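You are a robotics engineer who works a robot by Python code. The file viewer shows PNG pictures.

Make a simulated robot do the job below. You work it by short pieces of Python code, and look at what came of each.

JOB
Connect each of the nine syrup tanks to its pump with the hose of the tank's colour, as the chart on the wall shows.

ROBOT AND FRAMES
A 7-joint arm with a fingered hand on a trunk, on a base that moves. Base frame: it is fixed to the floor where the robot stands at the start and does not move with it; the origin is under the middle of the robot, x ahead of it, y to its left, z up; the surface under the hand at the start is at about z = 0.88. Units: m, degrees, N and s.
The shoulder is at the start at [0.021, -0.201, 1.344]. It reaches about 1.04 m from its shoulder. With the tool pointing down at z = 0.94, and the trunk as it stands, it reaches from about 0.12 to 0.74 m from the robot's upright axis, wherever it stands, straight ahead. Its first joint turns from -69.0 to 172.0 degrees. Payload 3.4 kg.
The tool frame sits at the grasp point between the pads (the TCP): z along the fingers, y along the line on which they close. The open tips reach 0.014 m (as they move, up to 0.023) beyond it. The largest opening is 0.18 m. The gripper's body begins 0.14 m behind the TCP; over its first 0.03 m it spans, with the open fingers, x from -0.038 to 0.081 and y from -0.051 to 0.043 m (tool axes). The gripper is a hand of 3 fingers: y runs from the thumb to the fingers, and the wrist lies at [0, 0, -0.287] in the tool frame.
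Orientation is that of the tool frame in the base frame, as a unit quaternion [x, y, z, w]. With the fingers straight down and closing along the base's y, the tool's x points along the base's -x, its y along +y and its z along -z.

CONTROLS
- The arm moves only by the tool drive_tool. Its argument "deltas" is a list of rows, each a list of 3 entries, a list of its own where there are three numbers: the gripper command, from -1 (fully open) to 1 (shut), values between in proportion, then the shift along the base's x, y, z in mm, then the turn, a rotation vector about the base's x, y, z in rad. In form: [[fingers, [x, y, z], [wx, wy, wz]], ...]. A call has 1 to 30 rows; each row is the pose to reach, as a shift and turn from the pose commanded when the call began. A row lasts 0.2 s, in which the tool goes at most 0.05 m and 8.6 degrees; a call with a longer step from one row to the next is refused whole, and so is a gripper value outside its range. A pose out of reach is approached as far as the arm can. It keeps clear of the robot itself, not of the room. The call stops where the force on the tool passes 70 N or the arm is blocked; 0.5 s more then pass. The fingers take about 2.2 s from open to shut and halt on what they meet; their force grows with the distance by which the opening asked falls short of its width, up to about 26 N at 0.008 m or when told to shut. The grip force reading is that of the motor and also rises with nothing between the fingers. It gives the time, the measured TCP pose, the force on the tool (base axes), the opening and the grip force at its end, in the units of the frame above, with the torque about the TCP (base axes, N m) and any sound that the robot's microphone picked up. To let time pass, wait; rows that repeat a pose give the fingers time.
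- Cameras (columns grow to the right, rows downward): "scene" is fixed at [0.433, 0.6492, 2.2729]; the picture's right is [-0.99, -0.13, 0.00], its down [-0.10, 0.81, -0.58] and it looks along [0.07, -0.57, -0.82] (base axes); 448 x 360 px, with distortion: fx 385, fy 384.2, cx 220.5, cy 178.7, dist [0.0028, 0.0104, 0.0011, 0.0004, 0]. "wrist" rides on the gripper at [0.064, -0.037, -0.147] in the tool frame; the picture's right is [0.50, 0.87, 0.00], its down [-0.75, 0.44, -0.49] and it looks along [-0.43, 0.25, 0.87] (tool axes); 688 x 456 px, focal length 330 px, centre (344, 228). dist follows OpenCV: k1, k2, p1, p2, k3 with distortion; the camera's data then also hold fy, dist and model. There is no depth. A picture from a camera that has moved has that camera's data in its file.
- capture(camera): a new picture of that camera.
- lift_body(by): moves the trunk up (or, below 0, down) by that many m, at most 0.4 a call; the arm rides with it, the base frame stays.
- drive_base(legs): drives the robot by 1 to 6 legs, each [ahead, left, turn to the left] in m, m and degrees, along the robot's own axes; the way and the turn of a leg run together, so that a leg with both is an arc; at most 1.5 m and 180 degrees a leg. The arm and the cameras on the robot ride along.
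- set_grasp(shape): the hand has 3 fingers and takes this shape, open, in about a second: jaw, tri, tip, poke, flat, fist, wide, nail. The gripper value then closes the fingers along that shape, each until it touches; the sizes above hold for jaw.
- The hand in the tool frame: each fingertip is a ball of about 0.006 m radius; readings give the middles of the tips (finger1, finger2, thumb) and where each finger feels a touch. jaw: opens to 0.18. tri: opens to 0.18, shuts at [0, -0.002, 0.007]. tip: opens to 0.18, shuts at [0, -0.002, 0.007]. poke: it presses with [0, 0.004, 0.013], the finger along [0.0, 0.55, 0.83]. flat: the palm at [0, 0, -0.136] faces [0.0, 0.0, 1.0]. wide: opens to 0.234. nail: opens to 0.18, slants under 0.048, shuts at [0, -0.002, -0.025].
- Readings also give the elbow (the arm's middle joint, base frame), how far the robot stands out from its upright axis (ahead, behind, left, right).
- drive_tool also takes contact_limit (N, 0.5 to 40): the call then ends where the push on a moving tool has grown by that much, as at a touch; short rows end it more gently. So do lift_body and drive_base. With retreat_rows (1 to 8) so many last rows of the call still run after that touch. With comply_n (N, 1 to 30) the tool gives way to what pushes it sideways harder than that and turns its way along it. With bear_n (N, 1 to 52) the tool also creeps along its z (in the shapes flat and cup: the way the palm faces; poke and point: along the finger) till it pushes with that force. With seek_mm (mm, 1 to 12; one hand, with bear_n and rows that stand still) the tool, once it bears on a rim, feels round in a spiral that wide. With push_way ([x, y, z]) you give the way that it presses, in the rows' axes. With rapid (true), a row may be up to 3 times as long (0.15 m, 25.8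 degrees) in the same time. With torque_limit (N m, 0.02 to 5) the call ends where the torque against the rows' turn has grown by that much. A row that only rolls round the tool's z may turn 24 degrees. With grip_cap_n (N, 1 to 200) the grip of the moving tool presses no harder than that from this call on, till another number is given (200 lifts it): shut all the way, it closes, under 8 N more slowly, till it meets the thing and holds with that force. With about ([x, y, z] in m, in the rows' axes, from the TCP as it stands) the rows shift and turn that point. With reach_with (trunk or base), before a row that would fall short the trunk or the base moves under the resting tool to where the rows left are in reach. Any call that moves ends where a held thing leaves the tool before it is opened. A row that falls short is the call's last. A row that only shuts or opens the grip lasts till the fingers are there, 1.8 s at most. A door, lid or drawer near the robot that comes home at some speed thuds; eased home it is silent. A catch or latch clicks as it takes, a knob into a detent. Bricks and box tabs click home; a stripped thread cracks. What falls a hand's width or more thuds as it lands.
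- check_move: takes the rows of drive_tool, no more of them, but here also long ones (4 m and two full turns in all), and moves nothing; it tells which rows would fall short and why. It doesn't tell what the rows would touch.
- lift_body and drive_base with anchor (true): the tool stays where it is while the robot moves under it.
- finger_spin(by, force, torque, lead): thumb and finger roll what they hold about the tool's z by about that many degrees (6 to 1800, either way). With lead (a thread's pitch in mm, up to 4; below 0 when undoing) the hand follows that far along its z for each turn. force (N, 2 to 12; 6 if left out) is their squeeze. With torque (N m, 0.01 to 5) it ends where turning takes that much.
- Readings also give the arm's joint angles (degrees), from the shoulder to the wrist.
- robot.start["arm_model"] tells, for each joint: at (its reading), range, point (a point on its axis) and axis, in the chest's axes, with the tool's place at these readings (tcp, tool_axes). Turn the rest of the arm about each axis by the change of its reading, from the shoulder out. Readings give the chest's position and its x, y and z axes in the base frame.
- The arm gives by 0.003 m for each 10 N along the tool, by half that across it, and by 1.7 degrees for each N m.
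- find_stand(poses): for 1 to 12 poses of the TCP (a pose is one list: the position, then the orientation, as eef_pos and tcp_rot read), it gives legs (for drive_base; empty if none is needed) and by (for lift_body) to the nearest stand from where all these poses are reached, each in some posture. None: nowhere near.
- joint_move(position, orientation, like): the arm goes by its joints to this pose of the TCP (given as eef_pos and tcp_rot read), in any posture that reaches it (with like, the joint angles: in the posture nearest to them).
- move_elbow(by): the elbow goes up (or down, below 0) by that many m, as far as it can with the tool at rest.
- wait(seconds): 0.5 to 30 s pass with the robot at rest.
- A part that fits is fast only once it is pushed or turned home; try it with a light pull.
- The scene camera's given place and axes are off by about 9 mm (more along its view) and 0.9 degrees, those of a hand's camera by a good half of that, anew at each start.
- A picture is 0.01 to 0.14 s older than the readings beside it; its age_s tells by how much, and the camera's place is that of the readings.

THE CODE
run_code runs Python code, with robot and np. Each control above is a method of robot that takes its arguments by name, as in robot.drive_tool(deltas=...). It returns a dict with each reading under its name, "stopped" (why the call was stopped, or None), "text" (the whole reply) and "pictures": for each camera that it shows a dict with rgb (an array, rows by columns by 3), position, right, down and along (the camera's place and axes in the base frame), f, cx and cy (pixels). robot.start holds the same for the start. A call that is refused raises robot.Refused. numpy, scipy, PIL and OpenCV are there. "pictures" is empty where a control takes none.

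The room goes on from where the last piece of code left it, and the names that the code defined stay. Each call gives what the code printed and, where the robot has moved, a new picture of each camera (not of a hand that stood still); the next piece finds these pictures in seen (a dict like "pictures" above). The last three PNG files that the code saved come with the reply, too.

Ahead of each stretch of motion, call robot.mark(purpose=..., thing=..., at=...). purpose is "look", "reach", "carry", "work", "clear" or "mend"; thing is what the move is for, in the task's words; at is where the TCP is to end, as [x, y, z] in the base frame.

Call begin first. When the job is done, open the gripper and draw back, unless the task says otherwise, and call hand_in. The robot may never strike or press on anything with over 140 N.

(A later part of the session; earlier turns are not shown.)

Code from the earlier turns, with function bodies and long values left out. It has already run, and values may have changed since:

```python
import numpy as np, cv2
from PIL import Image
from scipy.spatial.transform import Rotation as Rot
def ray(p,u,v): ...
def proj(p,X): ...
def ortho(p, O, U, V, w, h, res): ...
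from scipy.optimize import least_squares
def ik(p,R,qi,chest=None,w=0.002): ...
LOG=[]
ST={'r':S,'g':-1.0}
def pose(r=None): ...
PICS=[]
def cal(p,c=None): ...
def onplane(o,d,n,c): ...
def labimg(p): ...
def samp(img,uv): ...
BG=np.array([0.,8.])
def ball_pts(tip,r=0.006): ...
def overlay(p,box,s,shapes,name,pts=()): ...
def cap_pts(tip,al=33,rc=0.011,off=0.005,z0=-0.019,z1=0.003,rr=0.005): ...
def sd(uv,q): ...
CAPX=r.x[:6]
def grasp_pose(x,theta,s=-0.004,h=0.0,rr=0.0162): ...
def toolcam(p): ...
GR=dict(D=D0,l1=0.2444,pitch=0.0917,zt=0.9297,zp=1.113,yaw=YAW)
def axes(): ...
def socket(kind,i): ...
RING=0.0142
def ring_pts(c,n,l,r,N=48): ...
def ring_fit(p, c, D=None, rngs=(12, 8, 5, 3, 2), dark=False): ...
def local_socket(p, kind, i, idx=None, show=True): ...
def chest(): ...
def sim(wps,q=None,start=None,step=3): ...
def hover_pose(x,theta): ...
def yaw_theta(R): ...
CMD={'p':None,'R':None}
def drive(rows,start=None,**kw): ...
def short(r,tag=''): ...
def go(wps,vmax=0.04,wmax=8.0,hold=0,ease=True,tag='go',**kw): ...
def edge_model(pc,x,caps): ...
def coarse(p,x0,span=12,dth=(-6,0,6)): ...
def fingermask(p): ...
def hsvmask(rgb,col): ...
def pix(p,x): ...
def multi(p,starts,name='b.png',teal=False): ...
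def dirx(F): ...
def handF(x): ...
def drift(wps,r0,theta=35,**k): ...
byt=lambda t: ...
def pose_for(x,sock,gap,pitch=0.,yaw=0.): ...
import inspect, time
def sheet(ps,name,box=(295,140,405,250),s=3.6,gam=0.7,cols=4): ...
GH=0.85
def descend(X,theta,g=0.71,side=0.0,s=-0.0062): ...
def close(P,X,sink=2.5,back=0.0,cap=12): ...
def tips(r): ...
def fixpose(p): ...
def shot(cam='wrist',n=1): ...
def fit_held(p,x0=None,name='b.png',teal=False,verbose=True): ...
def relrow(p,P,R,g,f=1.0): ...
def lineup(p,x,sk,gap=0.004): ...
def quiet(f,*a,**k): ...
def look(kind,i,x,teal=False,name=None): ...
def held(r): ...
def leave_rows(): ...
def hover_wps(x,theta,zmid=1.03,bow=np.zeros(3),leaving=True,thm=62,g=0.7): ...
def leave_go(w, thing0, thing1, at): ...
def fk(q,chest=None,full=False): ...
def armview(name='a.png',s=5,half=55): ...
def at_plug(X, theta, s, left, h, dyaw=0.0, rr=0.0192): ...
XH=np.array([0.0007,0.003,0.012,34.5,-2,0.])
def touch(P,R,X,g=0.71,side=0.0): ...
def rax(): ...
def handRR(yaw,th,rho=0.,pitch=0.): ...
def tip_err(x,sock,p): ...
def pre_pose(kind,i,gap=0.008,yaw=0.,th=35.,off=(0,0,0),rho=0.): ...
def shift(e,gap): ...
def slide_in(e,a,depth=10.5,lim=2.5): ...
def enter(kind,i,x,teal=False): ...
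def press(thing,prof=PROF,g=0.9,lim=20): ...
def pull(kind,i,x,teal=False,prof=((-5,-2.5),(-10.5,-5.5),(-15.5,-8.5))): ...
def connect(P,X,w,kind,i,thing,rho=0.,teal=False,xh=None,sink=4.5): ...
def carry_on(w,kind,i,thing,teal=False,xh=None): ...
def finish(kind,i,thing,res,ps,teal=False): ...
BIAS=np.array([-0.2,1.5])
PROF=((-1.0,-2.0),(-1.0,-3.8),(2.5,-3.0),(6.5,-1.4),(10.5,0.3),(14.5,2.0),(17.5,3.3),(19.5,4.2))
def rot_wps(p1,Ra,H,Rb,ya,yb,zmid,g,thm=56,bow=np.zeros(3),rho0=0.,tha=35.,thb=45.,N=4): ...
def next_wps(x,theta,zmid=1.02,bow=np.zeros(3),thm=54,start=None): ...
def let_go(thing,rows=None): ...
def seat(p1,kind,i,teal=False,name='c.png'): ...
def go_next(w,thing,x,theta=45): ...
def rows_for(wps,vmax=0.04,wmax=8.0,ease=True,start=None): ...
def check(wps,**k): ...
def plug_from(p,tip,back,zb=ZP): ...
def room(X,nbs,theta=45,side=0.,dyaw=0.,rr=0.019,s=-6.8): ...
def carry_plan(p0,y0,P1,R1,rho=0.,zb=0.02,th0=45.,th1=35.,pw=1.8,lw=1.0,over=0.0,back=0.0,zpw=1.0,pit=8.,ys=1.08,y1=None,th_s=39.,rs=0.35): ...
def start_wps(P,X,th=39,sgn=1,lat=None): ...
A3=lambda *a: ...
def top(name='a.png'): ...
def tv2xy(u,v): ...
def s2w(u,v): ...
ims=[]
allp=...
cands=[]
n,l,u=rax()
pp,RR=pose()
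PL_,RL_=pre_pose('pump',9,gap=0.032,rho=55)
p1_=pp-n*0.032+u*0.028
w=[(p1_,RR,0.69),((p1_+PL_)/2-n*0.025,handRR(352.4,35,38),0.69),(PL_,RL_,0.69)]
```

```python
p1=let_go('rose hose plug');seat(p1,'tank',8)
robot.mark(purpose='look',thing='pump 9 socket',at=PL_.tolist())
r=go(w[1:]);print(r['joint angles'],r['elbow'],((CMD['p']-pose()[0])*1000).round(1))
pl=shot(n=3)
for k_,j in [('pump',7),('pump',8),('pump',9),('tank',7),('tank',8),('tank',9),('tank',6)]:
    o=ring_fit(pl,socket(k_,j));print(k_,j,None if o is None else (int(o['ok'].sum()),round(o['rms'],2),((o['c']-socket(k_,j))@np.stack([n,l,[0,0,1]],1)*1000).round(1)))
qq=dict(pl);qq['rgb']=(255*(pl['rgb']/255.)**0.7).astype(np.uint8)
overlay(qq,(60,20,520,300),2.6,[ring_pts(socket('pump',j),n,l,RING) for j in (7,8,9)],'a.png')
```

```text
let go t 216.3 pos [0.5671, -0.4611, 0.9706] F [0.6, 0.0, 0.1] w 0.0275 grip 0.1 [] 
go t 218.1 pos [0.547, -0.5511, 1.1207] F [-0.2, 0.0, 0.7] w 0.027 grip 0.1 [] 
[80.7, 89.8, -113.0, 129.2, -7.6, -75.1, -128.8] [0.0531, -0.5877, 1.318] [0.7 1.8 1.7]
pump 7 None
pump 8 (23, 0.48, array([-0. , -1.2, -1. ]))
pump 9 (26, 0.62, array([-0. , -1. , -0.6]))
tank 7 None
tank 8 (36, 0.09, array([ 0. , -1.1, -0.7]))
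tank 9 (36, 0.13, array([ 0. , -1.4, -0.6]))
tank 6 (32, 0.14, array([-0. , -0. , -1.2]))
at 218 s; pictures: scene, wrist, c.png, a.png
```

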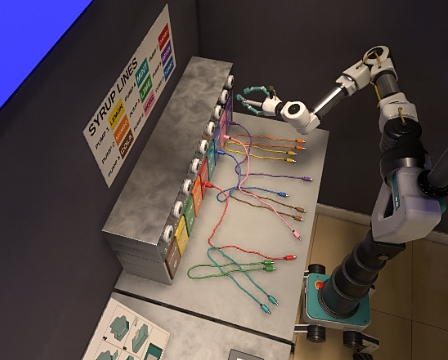

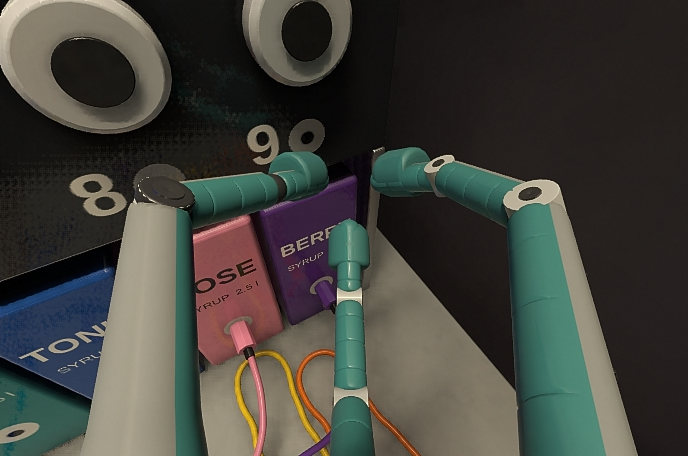

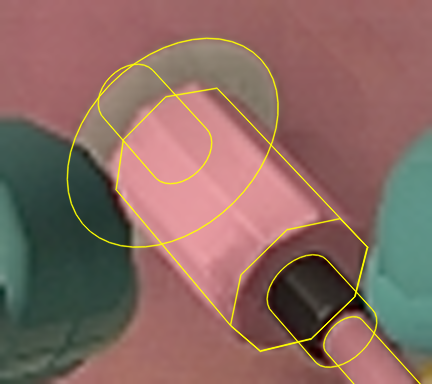

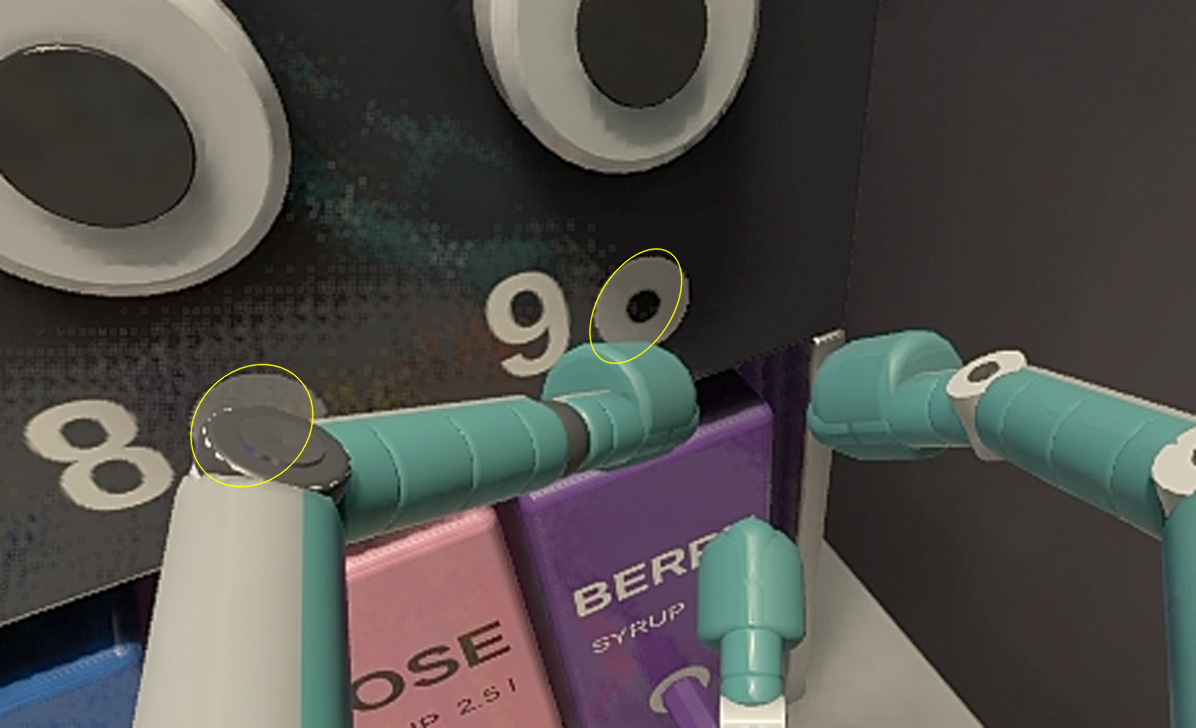

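```python
ims=[]
for c in (socket('pump',9),socket('pump',8),socket('tank',9),socket('tank',6)):
    im=ortho(cal(pl),c+l*0.024+[0,0,0.02],-l,[0,0,-1],320,267,0.00015);im=(255*(im/255.)**0.6).astype(np.uint8)
    for k_ in range(-20,21,5):
        cv2.line(im,(int(160+k_/0.15),0),(int(160+k_/0.15),6),(255,255,0),1);cv2.line(im,(0,int(133+k_/0.15)),(6,int(133+k_/0.15)),(255,255,0),1)
    cv2.drawMarker(im,(160,133),(0,255,255),cv2.MARKER_CROSS,8,1);ims.append(im)
Image.fromarray(np.hstack(ims)).save('a.png')
def ell(c,a,b,N=48):
    t=np.linspace(0,2*np.pi,N,endpoint=False);return c+np.outer(a*np.cos(t),l)+np.outer(b*np.sin(t),[0,0,1.])
def ell_edges(p,c,a,b,rg,sign=1):
    pc=cal(p);lab=labimg(p);uv=proj(pc,ell(c,a,b));tn=np.roll(uv,-1,0)-np.roll(uv,1,0);nr=np.stack([tn[:,1],-tn[:,0]],1);nr/=np.linalg.norm(nr,axis=1)[:,None]
    if ((uv-uv.mean(0))*nr).sum()<0: nr=-nr
    ts=np.arange(-rg-1,rg+1.01,0.25);pr=samp(lab,uv[:,None,:]+ts[None,:,None]*nr[:,None,:])
    g=-sign*(pr[:,4:,0]-pr[:,:-4,0]);tc=ts[2:-2];kk=g.argmax(1);t=np.zeros(len(uv))
    for j in range(len(uv)):
        s=slice(max(kk[j]-4,0),kk[j]+5);w_=np.clip(g[j,s]-0.4*g[j,kk[j]],0,None)+1e-9;t[j]=(w_*tc[s]).sum()/w_.sum()
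    e=uv+t[:,None]*nr;ins=samp(lab,e-1.8*nr);ou=samp(lab,e+1.8*nr);H_,W_=lab.shape[:2]
    ok=(g.max(1)>2.0)&(np.abs(t)<rg-0.1)&(ins[:,1]>-4)&(ou[:,1]>-7)&(e[:,0]>3)&(e[:,0]<W_-4)&(e[:,1]>3)&(e[:,1]<H_-4)
    return e,nr,ok
for a0,b0,sg in ((0.0155,0.0115,1),(0.005,0.004,-1)):
    v=np.array([-0.001,-0.001,a0,b0])
    for rg in (3,2.5,2):
        c=socket('pump',9);e,nr,okk=ell_edges(pl,c+l*v[0]+[0,0,v[1]],v[2],v[3],rg,sg)
        f_=lambda v:((proj(cal(pl),ell(c+l*v[0]+[0,0,v[1]],v[2],v[3]))-e)*nr).sum(1)[okk]
        rr_=least_squares(f_,v,loss='cauchy',f_scale=0.4,x_scale=0.001);v=rr_.x
    print((v*1000).round(2),okk.sum(),np.sqrt(np.mean(rr_.fun**2)).round(2))
```

```text
[ 0.23 -5.23 15.42 16.94] 19 0.69
[-2.17 -0.91  4.28  4.2 ] 48 0.88
at 218 s; pictures: a.png
```

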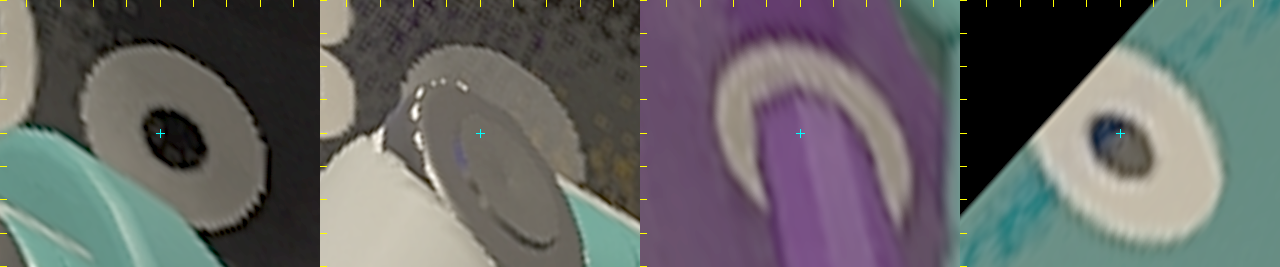

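```python
n,l=axes()
def ell(c,a,b,N=48):
    n,l=axes();t=np.linspace(0,2*np.pi,N,endpoint=False);return c+np.outer(a*np.cos(t),l)+np.outer(b*np.sin(t),[0,0,1.])
for a0,b0,sg in ((0.0137,0.0137,1),(0.0043,0.0043,-1)):
    v=np.array([-0.001,-0.001,a0,b0])
    for rg in (3,2.5,2):
        c=socket('pump',9);e,nr,okk=ell_edges(pl,c+l*v[0]+[0,0,v[1]],v[2],v[3],rg,sg)
        f_=lambda v:((proj(cal(pl),ell(c+l*v[0]+[0,0,v[1]],v[2],v[3]))-e)*nr).sum(1)[okk]
        rr_=least_squares(f_,v,loss='cauchy',f_scale=0.4,x_scale=0.001);v=rr_.x
    print((v*1000).round(2),okk.sum(),np.sqrt(np.mean(rr_.fun**2)).round(2))
def finger_hulls(p):
    # rough outlines of the three fingers in the picture
    pc=toolcam(p);out=[]
    for i,az in enumerate((30,150,-90)):
        t=p['tips'][i];rad=np.array([np.cos(np.radians(az)),np.sin(np.radians(az)),0]);r_=t@rad
        out.append(proj(pc,np.vstack([cap_pts(t,*CAPX),ball_pts(t)])))
        dj=rad*(r_+0.026)+[0,0,-0.027];kn=rad*(0.057+0.3*(r_-0.013))+[0,0,-0.073];bs=rad*0.025+[0,0,-0.135]
        S=np.array([[a,b,c] for a in(-1,1) for b in(-1,1) for c in(-1,1)])*0.6+0;S=np.vstack([S,np.eye(3),-np.eye(3)])
        out+= [proj(pc,np.vstack([t+S*0.006,dj+S*0.009])),proj(pc,np.vstack([dj+S*0.009,kn+S*0.012]))]
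    return out
def pump_socket(p,i,show=False):
    n,l=axes();pc=cal(p);FH=finger_hulls(p);v=np.zeros(3);B=np.stack([n,l,[0,0,1.]],1)
    rings=[('pump',j) for j in (i-1,i,i+1) if 1<=j<=9]
    for rg in (7,4,2.5):
        obs=[]
        for k,j in rings:
            c=socket(k,j)+B@v;dep=(c-pc['position'])@pc['along']
            if dep<0.03: continue
            e,nr,okk=ell_edges(p,c,RING,RING,rg);q=proj(pc,ell(c,RING,RING))
            for h in FH: okk&=(sd(h,q)>1.5)&(sd(h,e)>1.5)
            okk&=samp(labimg(p),e-1.8*nr)[:,0]<samp(labimg(p),e+1.8*nr)[:,0]+45
            if okk.sum()>=8: obs.append((k,j,e,nr,okk))
        if not obs: print('NO RING');return socket('pump',i)+B@np.array([-0.001,-0.0015,-0.0005])
        f_=lambda v:np.concatenate([(((proj(pc,ell(socket(k,j)+B@v,RING,RING))-e)*nr).sum(1)-0.1)[okk]*(1 if j==i else 0.5) for k,j,e,nr,okk in obs]+[[(v[0]+0.0008)/0.0005],v[1:]/0.01])
        r=least_squares(f_,v,loss='cauchy',f_scale=0.12*rg+0.1,x_scale=0.001);v=r.x
    if show:
        print('rings',[(k,j,int(okk.sum())) for k,j,e,nr,okk in obs],'shift',(v*1000).round(1),'rms %.2f'%np.sqrt(np.mean(r.fun[:-3]**2)))
        qq=dict(p);qq['rgb']=(255*(p['rgb']/255.)**0.7).astype(np.uint8);overlay(qq,(100,90,440,260),3.2,[ring_pts(socket('pump',j)+B@v,n,l,RING) for k,j in rings if (socket(k,j)-pc['position'])@pc['along']>0.03],'b.png')
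    return socket('pump',i)+B@v
_ls=local_socket if '_ls' not in globals() else _ls
def local_socket(p,kind,i,idx=None,show=True): return pump_socket(p,i,show=False) if kind=='pump' else _ls(p,kind,i,idx,show)
t0=time.time();s9=pump_socket(pl,9,True);print(time.time()-t0)
# pump head: front rim
for uv in ((352,20),(300,86),(250,45)): 
    o,v_=ray(cal(pl),*uv);print([((onplane(o,v_,n,GR['D']-d_)-s9)@np.stack([l,[0,0,1.]],1)*1000).round(0).tolist() for d_ in (0,0.01,0.02)])
```

```text
[-1.82  0.11 12.96 12.98] 37 0.15
[-1.97 -0.14  4.65  4.5 ] 48 0.1
rings [('pump', 8, 19), ('pump', 9, 35)] shift [ 1.2 -1.8 -1.4] rms 0.72
0.528864860534668
[[-33.0, 64.0], [-27.0, 67.0], [-21.0, 71.0]]
[[1.0, 35.0], [5.0, 41.0], [9.0, 46.0]]
[[25.0, 61.0], [28.0, 65.0], [30.0, 69.0]]
at 218 s; pictures: b.png
```

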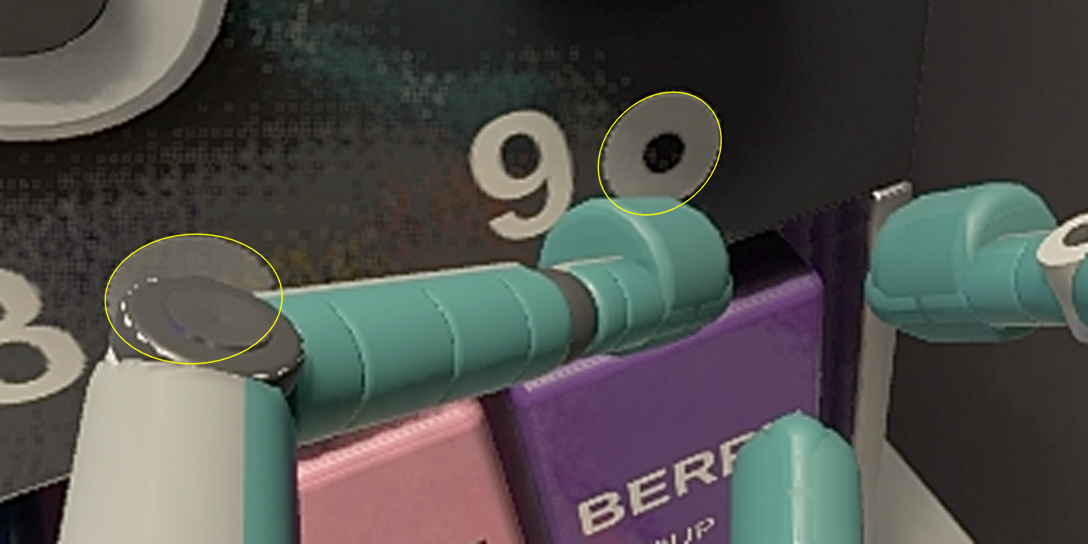

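```python
def finger_mask(p):
    if 'fmask' not in p:
        m=np.zeros(p['rgb'].shape[:2],np.uint8)
        for h in finger_hulls(p): cv2.fillConvexPoly(m,cv2.convexHull(np.round(h).astype(np.int32)),1)
        p['fmask']=cv2.dilate(m,np.ones((3,3),np.uint8))
    return p['fmask']
def free_px(p,uv):
    m=finger_mask(p);ij=np.round(uv).astype(int);return m[np.clip(ij[:,1],0,455),np.clip(ij[:,0],0,687)]==0
B_=np.stack([n,l,[0,0,1.]],1);v=np.array([0,-0.0018,0,0.013]);pc=cal(pl)
for rg in (3,2,2):
    obs=[]
    for j in (8,9):
        e,nr,okk=ell_edges(pl,socket('pump',j)+B_@v[:3],v[3],v[3],rg);okk&=free_px(pl,e)
        if j==8: okk&=e[:,1]<176
        obs.append((j,e,nr,okk))
    f_=lambda v:np.concatenate([((proj(pc,ell(socket('pump',j)+B_@v[:3],v[3],v[3]))-e)*nr).sum(1)[okk] for j,e,nr,okk in obs])
    rr_=least_squares(f_,v,loss='cauchy',f_scale=0.3,x_scale=0.001);v=rr_.x
print('pump',(v*1000).round(2),[o[3].sum() for o in obs],np.sqrt(np.mean(rr_.fun**2)).round(2),(np.sqrt(np.diag(np.linalg.inv(rr_.jac.T@rr_.jac)))*150).round(2))
q=[z for z in PICS if z.get('cam')=='wrist' and abs(z['r']['time']-175.7)<0.05][0]
for j in (7,8):
  for a0,sg in ((0.0137,1),(0.0046,-1)):
    v=np.array([-0.001,-0.001,a0])
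    for rg in (4,2.5,2):
        c=socket('tank',j);pc=cal(q);uvv=c+l*v[0]+[0,0,v[1]];e,nr,okk=ell_edges(q,uvv,v[2],v[2],rg,sg)
        f_=lambda v:((proj(pc,ell(c+l*v[0]+[0,0,v[1]],v[2],v[2]))-e)*nr).sum(1)[okk]
        rr_=least_squares(f_,v,loss='cauchy',f_scale=0.4,x_scale=0.001);v=rr_.x
    print('tank',j,(v*1000).round(2),okk.sum())
```

```text
pump [-0.52 -1.59  0.44 12.92] [np.int64(16), np.int64(36)] 0.16 [0.11 0.04 0.09 0.03]
tank 7 [-2.36 -1.62 13.89] 48
tank 7 [-2.33 -1.99  4.67] 48
tank 8 [-3.3  -1.53 13.85] 48
tank 8 [-3.49 -1.82  4.68] 48
at 218 s; pictures: none, as the robot has not moved
```

```python
RINGP=0.01292
def pump_socket(p,i,show=False):
    n,l=axes();pc=cal(p);v=np.array([-0.0007,-0.0012,0]);B=np.stack([n,l,[0,0,1.]],1);lab=labimg(p)
    rings=[j for j in (i-1,i,i+1) if 1<=j<=9]
    for rg in (6,3.5,2):
        obs=[]
        for j in rings:
            c=socket('pump',j)+B@v;dep=(c-pc['position'])@pc['along']
            if dep<0.03: continue
            q=proj(pc,ell(c,RINGP,RINGP));fr=free_px(p,q)&(q[:,0]>3)&(q[:,0]<684)&(q[:,1]>3)&(q[:,1]<452)
            if fr.sum()<8: continue
            e,nr,okk=ell_edges(p,c,RINGP,RINGP,rg);ins=samp(lab,e-1.8*nr)
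            okk&=fr&free_px(p,e)&(np.linalg.norm(ins[:,1:]-[1,5],axis=1)<9)&(ins[:,0]<samp(lab,e+1.8*nr)[:,0]+32)
            if okk.sum()>=8: obs.append((j,e,nr,okk))
        if not obs: print('NO RING');p['ring']=0;return socket('pump',i)+B@np.array([-0.0007,-0.0012,0])
        f_=lambda v:np.concatenate([((proj(pc,ell(socket('pump',j)+B@v,RINGP,RINGP))-e)*nr).sum(1)[okk]*(1 if j==i else 0.4) for j,e,nr,okk in obs]+[[(v[0]+0.0008)/0.0004],v[1:]/0.01])
        r=least_squares(f_,v,loss='cauchy',f_scale=0.1*rg+0.1,x_scale=0.001,max_nfev=12);v=r.x
    p['ring']=[(j,int(okk.sum())) for j,e,nr,okk in obs]
    if show:
        print('rings',p['ring'],'shift',(v*1000).round(1),'rms %.2f'%np.sqrt(np.mean(r.fun[:-3]**2)))
        qq=dict(p);qq['rgb']=(255*(p['rgb']/255.)**0.7).astype(np.uint8);overlay(qq,(250,100,440,240),4,[ring_pts(socket('pump',i)+B@v,n,l,RINGP)],'b.png')
    return socket('pump',i)+B@v
pl.pop('fmask',None);t0=time.time();s9=pump_socket(pl,9);print(time.time()-t0,((s9-socket('pump',9))@B_*1000).round(1),pl['ring'])
xb=np.r_[s2w(782,547),172.];print(xb)
pp,RR=pose();H,RH=hover_pose(xb,50)
w=rot_wps(pp,RR,H,RH,352.4,xb[2],1.0,0.7,thm=50,bow=-n*0.02,rho0=55,tha=35,thb=50);sim(w)
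if check(w):
    p,X=go_next([None]+w,'tonic hose plug',xb)
```

```text
0.08507895469665527 [-0.7 -1.5  0.6] [(8, 20), (9, 36)]
[  0.3366  -0.238  172.    ]
27 rows; ik err 0.000; wrist-rack 0.101; elbow-wall 0.142; wrist-wall 0.428; elbow-rack 0.311; joint margin 0 end q [  85.   50. -105.  104.  117.  -92.   60.]
27 every row is in reach
go t 224.0 pos [0.3612, -0.2252, 0.9405] F [-0.5, -0.4, 0.1] w 0.027 grip 0.1 [] 
[93.9, 47.4, -115.8, 105.3, 122.0, -86.8, 57.6] [0.3037, -0.4631, 1.3385]
plug [  0.3362  -0.2389 172.4167] moved [-0.3 -0.9  0.4] rms 0.40 frac 0.90
at 224 s; pictures: scene, wrist, b.png
```

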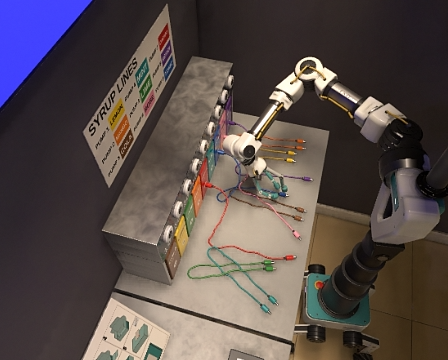

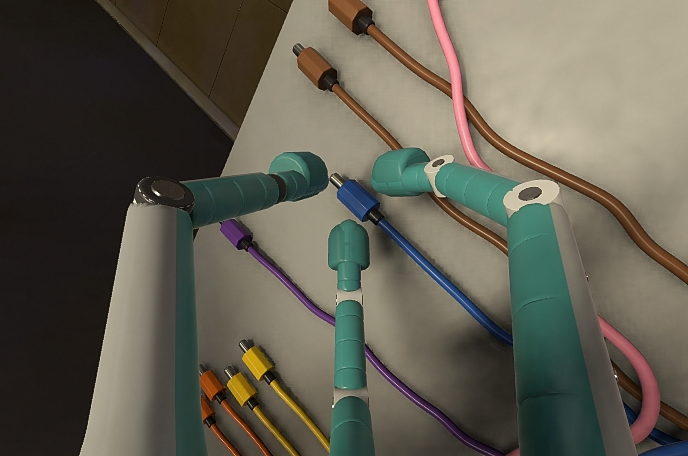

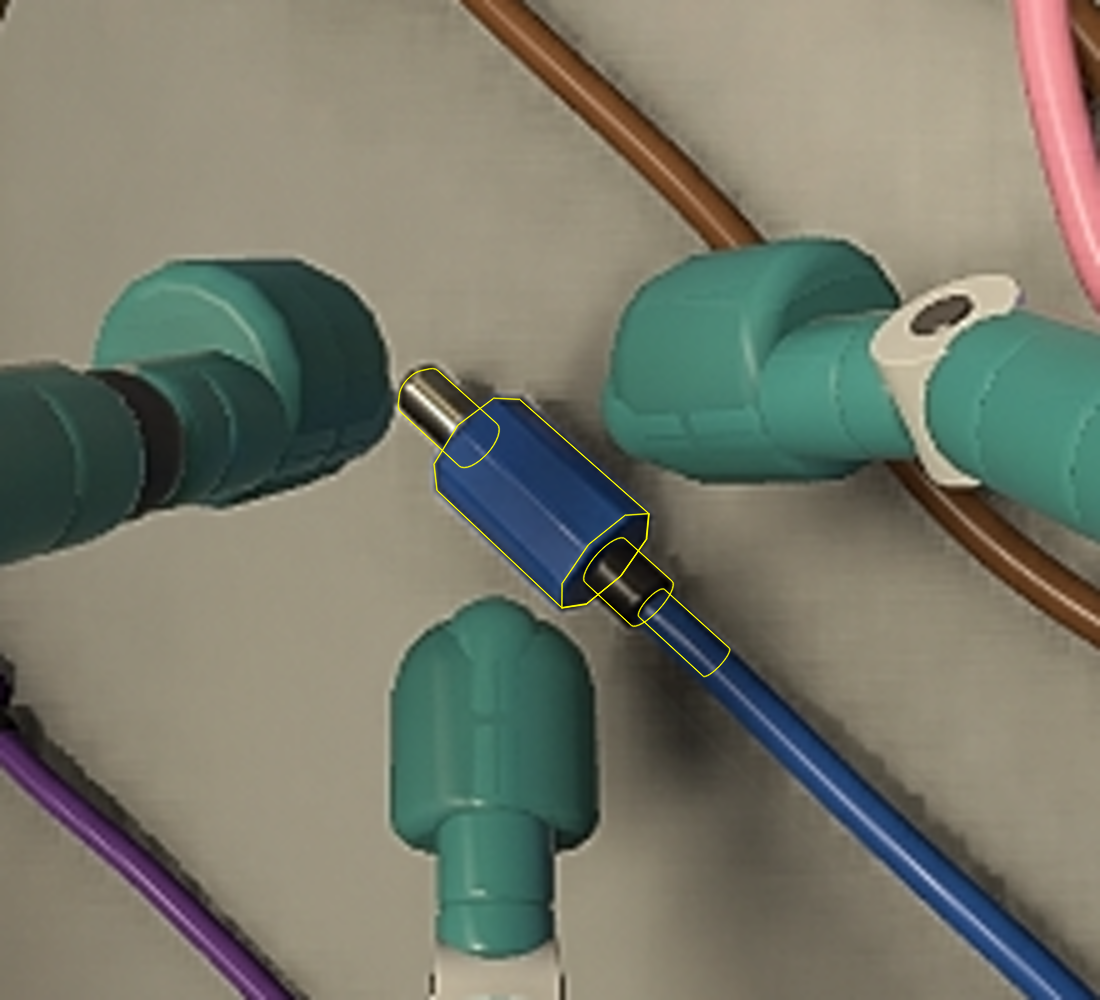

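```python
def enter(kind,i,x,teal=False):
    ps=[];n,l,u=rax()
    for tr in range(3):
        for k in range(3):
            if not held(ST['r']): print('NOT HELD');return None,ps
            p,sk,x,e,a=look(kind,i,x,teal);ps.append(p);m=np.hypot(*(e[1:]-BIAS))
            if m>22 or e[0]>0.5 or e[0]<-30: print('odd fit');return None,ps
            if (m<2.6 and e[0]>-11) or (k+tr>0 and m<4.5) or k==2: break
            shift(e,3.5)
        r,dep=slide_in(e,a,depth=9.5,lim=3.3);print('   travel depth %.1f'%dep)
        if not held(r): print('NOT HELD');ps.append(shot());return None,ps
        p,sk,x,e,a=look(kind,i,x,teal);ps.append(p)
        if e[0]>2.0: break
        print('missed: back off');r=drive([[GH,(-n*d).tolist(),[0,0,0]] for d in (3,6)]);short(r,'back')
    else: return None,ps
    if e[0]<4.3 or abs(a[1]-1.5)>5.5 or abs(a[0]+1)>6:
        off=(l*np.clip(np.radians(a[0]+1)*31,-3.5,3.5)+u*np.clip(np.radians(a[1]-2)*31,-3.5,2))*0.8;D=max(9.5-e[0],2);N=max(2,int(np.ceil(D/2.2)))
        r=drive([[GH,(n*D*(j+1)/N+off*min(1,(j+1)/2)).tolist(),[0,0,0]] for j in range(N)],contact_limit=4);short(r,'slide2')
        p,sk,x,e,a=look(kind,i,x,teal);ps.append(p)
    return (sk,x,e,a),ps
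def finish(kind,i,thing,res,ps,teal=False):
    sk,x,e,a=res
    if not(e[0]>4.2 and abs(a[0])<8 and abs(a[1]-1.5)<7 and held(ST['r'])): print('not ready to press');return False,x
    ex=float(np.clip(6.5-e[0],0,2.5));r=press(thing,[(f+ex*min(1,(j+1)/2),h) for j,(f,h) in enumerate(PROF)])
    if 'snap' not in r['text']:
        p,sk,x,e,a=look(kind,i,x,teal);ps.append(p);print('NO SNAP');return False,x
    p,sk,x,e=pull(kind,i,x,teal);ps.append(p)
    return (not ST['r']['stopped']) and np.array(ST['r']['ft_force'])@axes()[0]>2.0,x
P,R=grasp_pose(X,45,s=-0.0068);P1,R1=pre_pose('pump',9,off=(0,-0.8,2.2),rho=60)
wc=start_wps(P,X)+[(A3(0.33,-0.30,0.955),handRR(215,35,0,6),GH),(A3(0.345,-0.40,0.975),handRR(258,35,8,10),GH),(A3(0.39,-0.50,1.06),handRR(295,35,35,16),GH),(A3(0.47,-0.565,1.145),handRR(328,35,55,12),GH),(P1-n*0.022+[0,0,0.003],handRR(350,35,60,1),GH),(P1,R1,GH)]
def simq(wps,step=2,start=None,q=None):
    p0,Ra=start or pose();rows=rows_for(wps,start=start);q=np.array(ST['r']['joint angles'] if q is None else q,float)
    for i in list(range(step-1,len(rows)-1,step))+[len(rows)-1]:
        p=p0+np.array(rows[i][1])/1000;R=Rot.from_rotvec(rows[i][2]).as_matrix()@Ra;q,e=ik(p,R,q,chest());pts=fk(q,chest(),True)[2]
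        print(i,q.round(0),'%.3f'%e,'elbow',pts[3].round(2),'wrist',pts[5].round(2))
simq([(P,R,0.7)]+wc,3);check([(P,R,0.7)]+wc)
```

```text
2 [  88.   43. -117.   96.  126.  -95.   48.] 0.000 elbow [ 0.32 -0.44  1.31] wrist [ 0.56 -0.25  1.1 ]
5 [  89.   36. -119.   97.  121. -107.   38.] 0.000 elbow [ 0.35 -0.41  1.31] wrist [ 0.56 -0.19  1.1 ]
8 [  90.   33. -124.  105.  110. -113.   27.] 0.000 elbow [ 0.36 -0.39  1.32] wrist [ 0.52 -0.14  1.09]
11 [  93.   35. -131.  117.   95. -115.   15.] 0.000 elbow [ 0.35 -0.4   1.33] wrist [ 0.45 -0.14  1.09]
14 [ 100.   36. -145.  126.   81. -115.   -2.] 0.000 elbow [ 0.34 -0.41  1.36] wrist [ 0.4  -0.17  1.09]
17 [ 111.   50. -147.  132.   67. -115.  -38.] 0.264 elbow [ 0.27 -0.49  1.4 ] wrist [ 0.41 -0.23  1.17]
20 [ 105.   79. -147.  138.    2. -115.  -92.] 0.150 elbow [ 0.12 -0.58  1.33] wrist [ 0.31 -0.3   1.19]
23 [ 108.   82. -147.  132.   -7. -100. -115.] 0.000 elbow [ 0.1  -0.58  1.33] wrist [ 0.33 -0.34  1.2 ]
26 [ 112.   84. -146.  124.   -8.  -76. -128.] 0.000 elbow [ 0.08 -0.58  1.33] wrist [ 0.36 -0.38  1.21]
27 would fall short: row 16, 17, 18, 19, 20, 21, 22, 23, 24, 25, 26, 27 (row 16: joint 3, 6 at its end (1 is at the shoulder); short by 0.015 m and 4.0 degrees; another posture of the arm reaches the last pose; with reach_with the robot looks for a place from which the rows are in reach)
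at 224 s; pictures: scene, wrist
```

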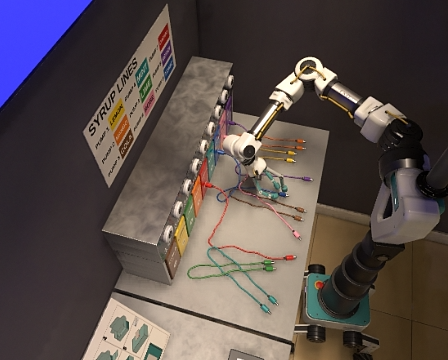

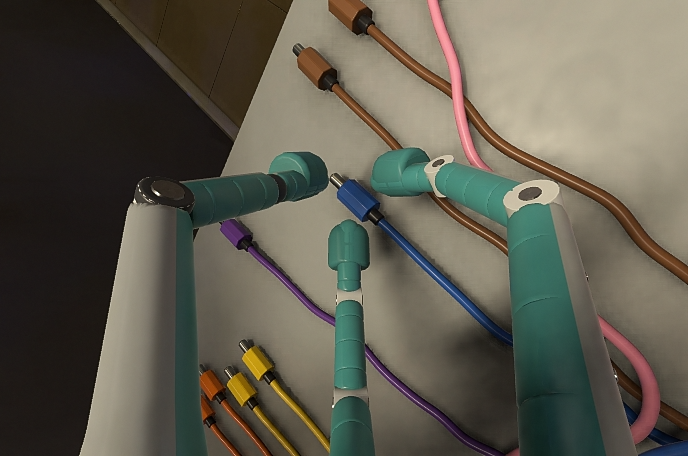

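```python
wc=start_wps(P,X)+[(A3(0.33,-0.30,0.955),handRR(218,35,0,4),GH),(A3(0.355,-0.41,0.966),handRR(266,35,0,6),GH),(A3(0.41,-0.51,0.985),handRR(314,35,14,11),GH),(A3(0.46,-0.562,1.085),handRR(345,35,44,18),GH),(A3(0.515,-0.566,1.145),handRR(352,35,58,10),GH),(P1-n*0.02+[0,0,0.003],handRR(352.4,35,60,1),GH),(P1,R1,GH)]
simq([(P,R,0.7)]+wc,4);okp=check([(P,R,0.7)]+wc)
```

```text
3 [  89.   40. -117.   96.  125. -100.   45.] 0.000 elbow [ 0.33 -0.43  1.31] wrist [ 0.56 -0.23  1.11]
7 [  90.   34. -122.  104.  114. -109.   32.] 0.000 elbow [ 0.36 -0.4   1.32] wrist [ 0.53 -0.15  1.1 ]
11 [  94.   36. -131.  121.   92. -112.   21.] 0.000 elbow [ 0.35 -0.41  1.33] wrist [ 0.44 -0.14  1.1 ]
15 [  97.   44. -147.  135.   57. -115.    3.] 0.006 elbow [ 0.31 -0.46  1.34] wrist [ 0.34 -0.18  1.1 ]
19 [  86.   70. -147.  135.    1. -111.  -44.] 0.000 elbow [ 0.16 -0.56  1.3 ] wrist [ 0.27 -0.28  1.09]
23 [  89.   88. -147.  129.  -28.  -92.  -81.] 0.000 elbow [ 0.05 -0.59  1.31] wrist [ 0.24 -0.36  1.11]
27 [  97.   94. -133.  129.  -21.  -75. -123.] 0.000 elbow [ 0.02 -0.59  1.31] wrist [ 0.3  -0.39  1.2 ]
29 [  99.   85. -132.  124.   -8.  -76. -130.] 0.000 elbow [ 0.08 -0.58  1.32] wrist [ 0.36 -0.38  1.21]
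30 would fall short: row 17, 18, 19, 20, 21, 22, 23, 24, 25, 26, 27, 28, 29 (row 17: joint 3, 6 at its end (1 is at the shoulder); short by 0.018 m and 7.0 degrees; another posture of the arm reaches the last pose; with reach_with the robot looks for a place from which the rows are in reach)
at 224 s; pictures: scene, wrist
```

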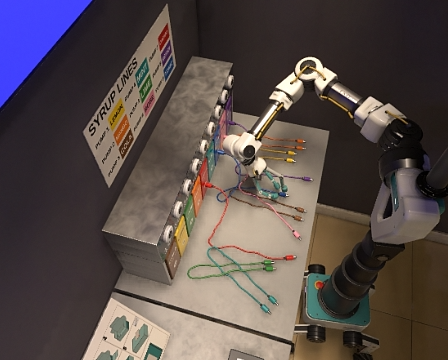

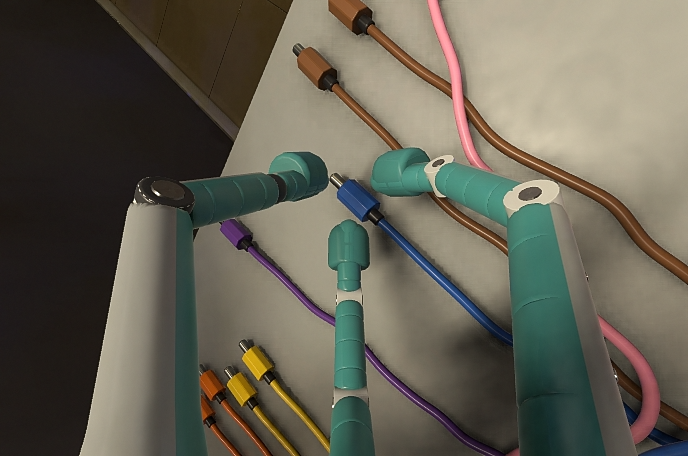

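```python
def feas(wps):
    rows=rows_for(wps)
    if len(rows)>30: rows=[rows[int(round(i))] for i in np.linspace(0,len(rows)-1,30)]
    t=robot.check_move(deltas=rows)['text'].split('\n')[0];return 'every row is in reach' in t,t
okp=False
for dx in (0.04,0.055,0.07):
    wc=start_wps(P,X)+[(A3(0.335+dx*0.2,-0.30,0.955),handRR(216,35,0,4),GH),(A3(0.355+dx,-0.41,0.966),handRR(262,35,0,6),GH),(A3(0.41+dx,-0.51,0.985),handRR(312,35,14,11),GH),(A3(0.46+dx*0.6,-0.562,1.085),handRR(345,35,44,18),GH),(A3(0.515+dx*0.1,-0.566,1.145),handRR(352,35,58,10),GH),(P1-n*0.02+[0,0,0.003],handRR(352.4,35,60,1),GH),(P1,R1,GH)]
    okp,t=feas([(P,R,0.7)]+wc);print(dx,t[:150])
    if okp: break
if okp:
    sim([(P,R,0.7)]+wc,step=2)
    P,R,ok=descend(X,45,s=-0.0068)
    if ok: ok,x,ps=connect(P,X,wc,'pump',9,'tonic hose plug',rho=60);print([q.get('ring') for q in ps])
```

```text
0.04 every row is in reach
29 rows; ik err 0.000; wrist-rack 0.094; elbow-wall 0.115; wrist-wall 0.346; elbow-rack 0.276; joint margin 0 end q [ 101.   85. -134.  124.   -8.  -76. -130.]
over t 225.5 pos [0.3427, -0.2381, 0.9031] F [-0.1, -0.1, 0.3] w 0.0269 grip 0.2 [] 
touch t 227.0 pos [0.3421, -0.2392, 0.8993] F [0.6, 0.5, 1.2] w 0.0271 grip 0.2 ['touch: [[0.0143, 0.0118, 0.0155], [-0.0152, 0.0119, 0.0139], -]'] STOP: stopped in row 5: the force on the tool changed by as much as was asked; the commanded pose now lies on the ro
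   off (mm, along/side/up) [ 0.1 -0.4  1.8] tip heights [0.0093, 0.0087, 0.0294]
close t 228.2 pos [0.3417, -0.2389, 0.8958] F [0.1, 0.4, 3.9] w 0.0205 grip 10.8 ['mean force: [-0.02, -0.11, 3.8]', 'touch: [[0.0083, 0.0046, 0.0059], [-0.0098, 0.0046, 0.006], [0.0, -0.0113, 0.0088]]'] 
   tips [[11.5, 5.1, 6.1], [-13.5, 5.4, 6.5], [0.2, -12.0, 4.8]] D 17.2
go t 234.6 pos [0.5723, -0.5532, 1.1244] F [0.2, 0.0, -0.5] w 0.0186 grip 10.9 ['touch: [[0.0076, 0.0039, 0.006], [-0.0096, 0.0047, 0.0056], [-0.0001, -0.0036, 0.0057]]'] 
   tips [[11.4, 4.5, 6.5], [-13.5, 5.4, 6.5], [-0.6, -7.5, 4.1]] D 12.4
   cmd-meas [-0.9  0.2 -0.6] [99.6, 85.0, -132.1, 125.1, -7.7, -76.8, -130.2]
look t 234.6 x [ 0.2  4.9 11.1] [35.2 -4.6 -2.7] err [-7.3 -0.8  0.3] [-4.7  0.2] sock [-0.8 -3.2  0.5] touch [[-3.0, -7.6, 3.8], [-5.2, 9.4, 3.3], [0.5, 0.4, 10.1]]
slide t 237.5 pos [0.5837, -0.5547, 1.1228] F [0.1, 0.3, -0.2] w 0.0192 grip 11.2 ['touch: [[0.0071, 0.0032, 0.0058], [-0.0105, 0.0042, 0.0048], [-0.0009, -0.0024, 0.0053]]'] STOP: stopped in row 6: the force on the tool changed by as much as was asked; the commanded pose now lies on the ro
   tips [[11.4, 4.5, 6.5], [-12.4, 4.0, 5.9], [-0.1, -6.5, 3.4]] D 10.8
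   travel depth 4.2
look t 237.5 x [ 0.   4.7 11.7] [35.3 -7.1 -1.9] err [ 2.7 -0.9  1.2] [-7.1  0.3] sock [-0.8 -3.5 -0. ] touch [[-3.1, -7.5, 4.7], [-6.6, 9.8, 4.4], [-1.3, 0.8, 9.5]]
slide2 t 238.7 pos [0.5844, -0.5557, 1.1225] F [-0.4, 2.0, -0.7] w 0.0182 grip 11.1 ['touch: [[0.0076, 0.0036, 0.0064], [-0.0088, 0.0052, 0.0059], [-0.0002, -0.0028, 0.0064]]'] STOP: stopped in row 3: the force on the tool changed by as much as was asked; the commanded pose now lies on the ro
look t 238.7 x [ 0.2  5.1 11.8] [37.9 -2.  -7.1] err [ 4.2 -0.6  0.6] [-2.  3.] sock [-0.8 -2.5  1. ] touch [[-3.0, -7.5, 4.5], [-5.0, 8.8, 3.6], [0.6, 0.4, 9.6]]
not ready to press
NOT DONE
[[(8, 10), (9, 27)], [(9, 18)], [(9, 14)]]
at 239 s; pictures: scene, wrist, a.png
```

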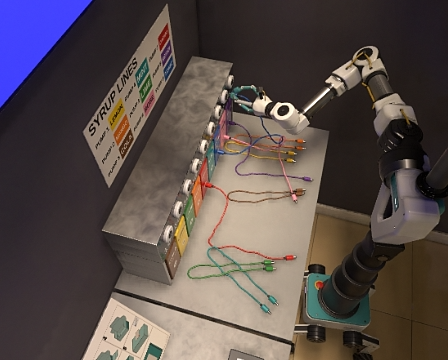

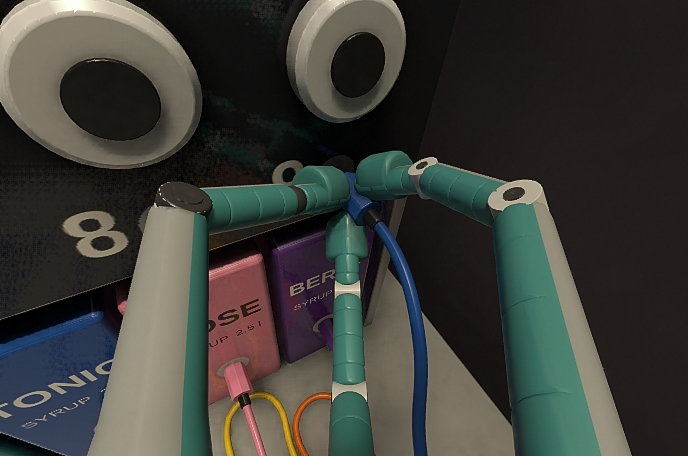

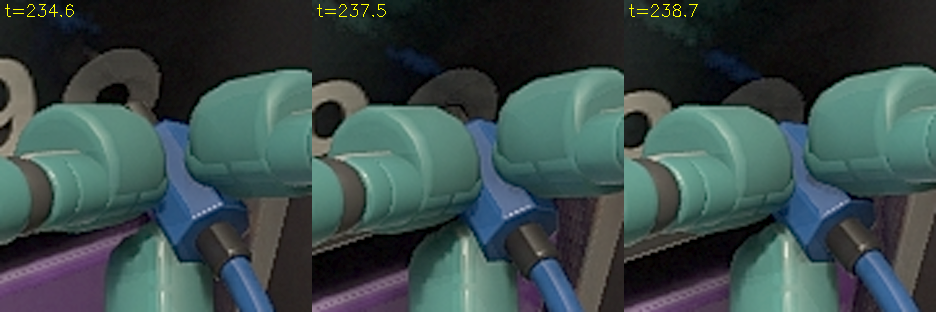

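```python
n,l,u=rax()
r=drive([[GH,(n*f+u*h).tolist(),[0,0,0]] for f,h in ((1.8,-0.3),(3.6,-0.4),(5.2,-0.3),(6.4,0))],contact_limit=5);short(r,'slide');tips(r)
p,sk,x,e,a=look('pump',9,XH,name='b.png');print(p['ring'],np.array(r['ft_force'])@np.stack([n,l,u],1))
pS=top()
```

```text
slide t 240.2 pos [0.585, -0.556, 1.1227] F [-0.9, 2.6, -0.4] w 0.018 grip 11.4 ['touch: [[0.0074, 0.0045, 0.0062], [-0.0091, 0.0059, 0.0061], [0.0001, -0.003, 0.0062]]'] STOP: stopped in row 4: the force on the tool changed by as much as was asked; the commanded pose now lies on the ro
   tips [[10.5, 4.2, 6.4], [-13.1, 5.4, 6.3], [-0.2, -6.0, 4.0]] D 10.8
look t 240.2 x [-0.1  5.3 11.4] [39.  -3.2 -8.2] err [ 6.2 -0.8  0.2] [-3.1  4.2] sock [-0.8 -2.   0.4] touch [[-3.1, -7.6, 3.9], [-5.0, 8.8, 2.9], [1.2, -0.1, 9.8]]
[(9, 12)] [-1.236   1.5755  1.9288]
at 240 s; pictures: scene, wrist, b.png, a.png
```

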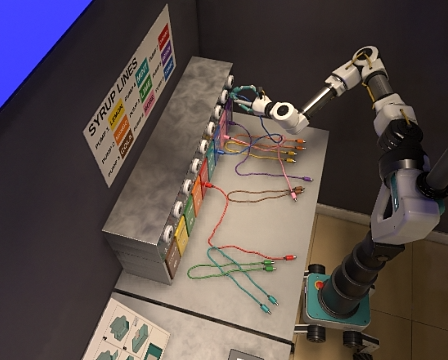

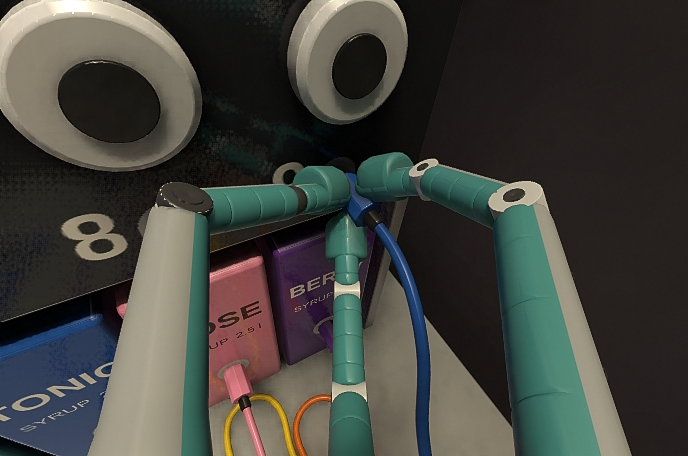

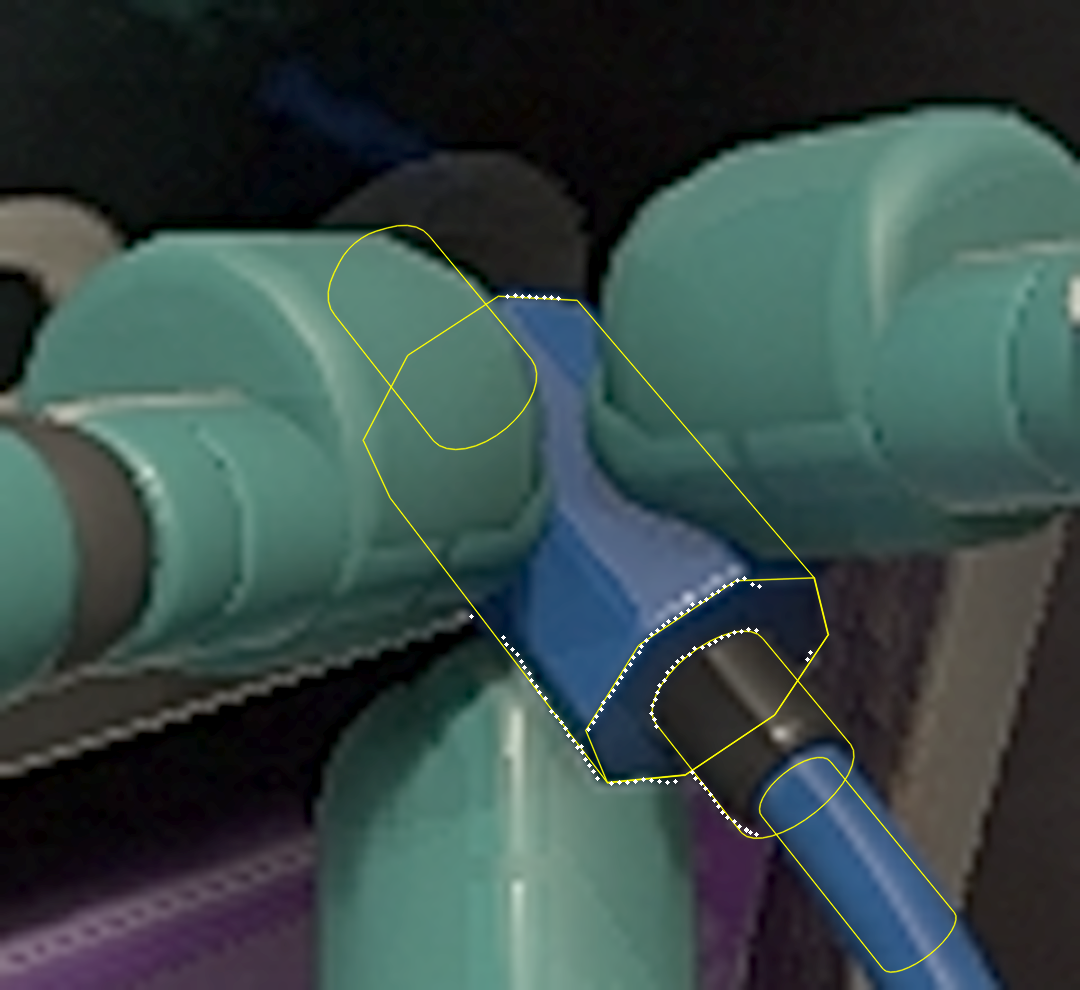

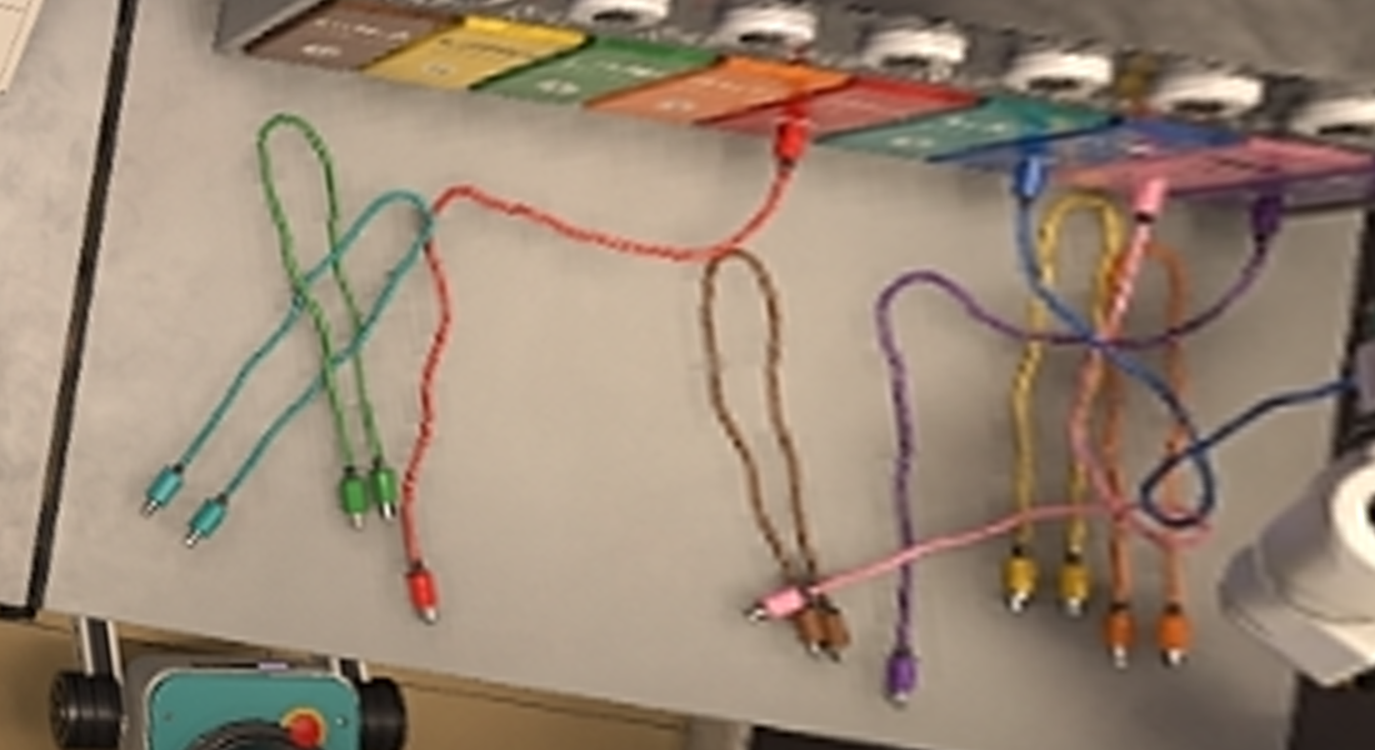

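```python
PROF2=((0,0),(0,-0.5),(3.5,1.0),(7.5,2.9),(11.5,4.8),(15.5,6.7),(18.5,8.1),(20.5,9.0))
def regrip_press(kind,i,thing,x,ps,teal=False):
    n,l,u=rax();_,R=pose();d=R@(x[:3]-[0,0.0008,0.0099])*1000;d=np.clip(d,-8,8);Z=[0,0,0]
    robot.mark(purpose='work',thing=thing,at=(pose()[0]+n*0.01).tolist())
    r=drive([[0.73,Z,Z],[0.73,(d*0.6).tolist(),Z],[0.73,d.tolist(),Z]]);short(r,'regrip');p=shot();ps.append(p)
    r=press(thing,PROF2)
    if 'snap' not in r['text']:
        p,sk,x,e,a=look(kind,i,np.r_[0,0.006,0.009,35,0,0],teal);ps.append(p);print('NO SNAP');return False,x
    p,sk,x,e=pull(kind,i,np.r_[0,0.002,0.01,36,0,0],teal);ps.append(p)
    return (not ST['r']['stopped']) and np.array(ST['r']['ft_force'])@n>2.0,x
ps=[p];ok,x=regrip_press('pump',9,'tonic hose plug',x,ps);print(ok);sheet(ps,'a.png',cols=len(ps),s=2.6,box=(285,125,405,245))
```

```text
regrip t 241.6 pos [0.5842, -0.5602, 1.1226] F [1.0, 2.7, 0.7] w 0.0244 grip 0.0 ['touch: [-, [-0.0102, 0.008, 0.0059], [-0.0001, -0.0075, 0.0066]]'] 
press t 243.9 pos [0.6003, -0.5525, 1.1274] F [-4.9, 4.4, 1.2] w 0.0074 grip 5.0 ['touch: [[0.005, -0.0029, 0.0039], -, -]'] STOP: stopped in row 8: the held thing left the tool; the commanded pose is now the measured one
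   tips [[4.6, -3.0, 4.1], [-6.3, -1.7, 4.0], [0.2, 7.0, -0.9]] D -9.3
numpy/_core/fromnumeric.py:3860: RuntimeWarning: Mean of empty slice.
  return _methods._mean(a, axis=axis, dtype=dtype,
numpy/_core/_methods.py:144: RuntimeWarning: invalid value encountered in scalar divide
  ret = ret.dtype.type(ret / rcount)
look t 243.9 x [-0.8 14.8 32.6] [41.  0. 15.] err [ 31.   -0.1 -11.6] [-0.1  6.2] sock [-0.7 -1.2  0. ] touch [[-10.0, -5.8, 32.2], None, None]
NO SNAP
False
at 244 s; pictures: scene, wrist, a.png
```

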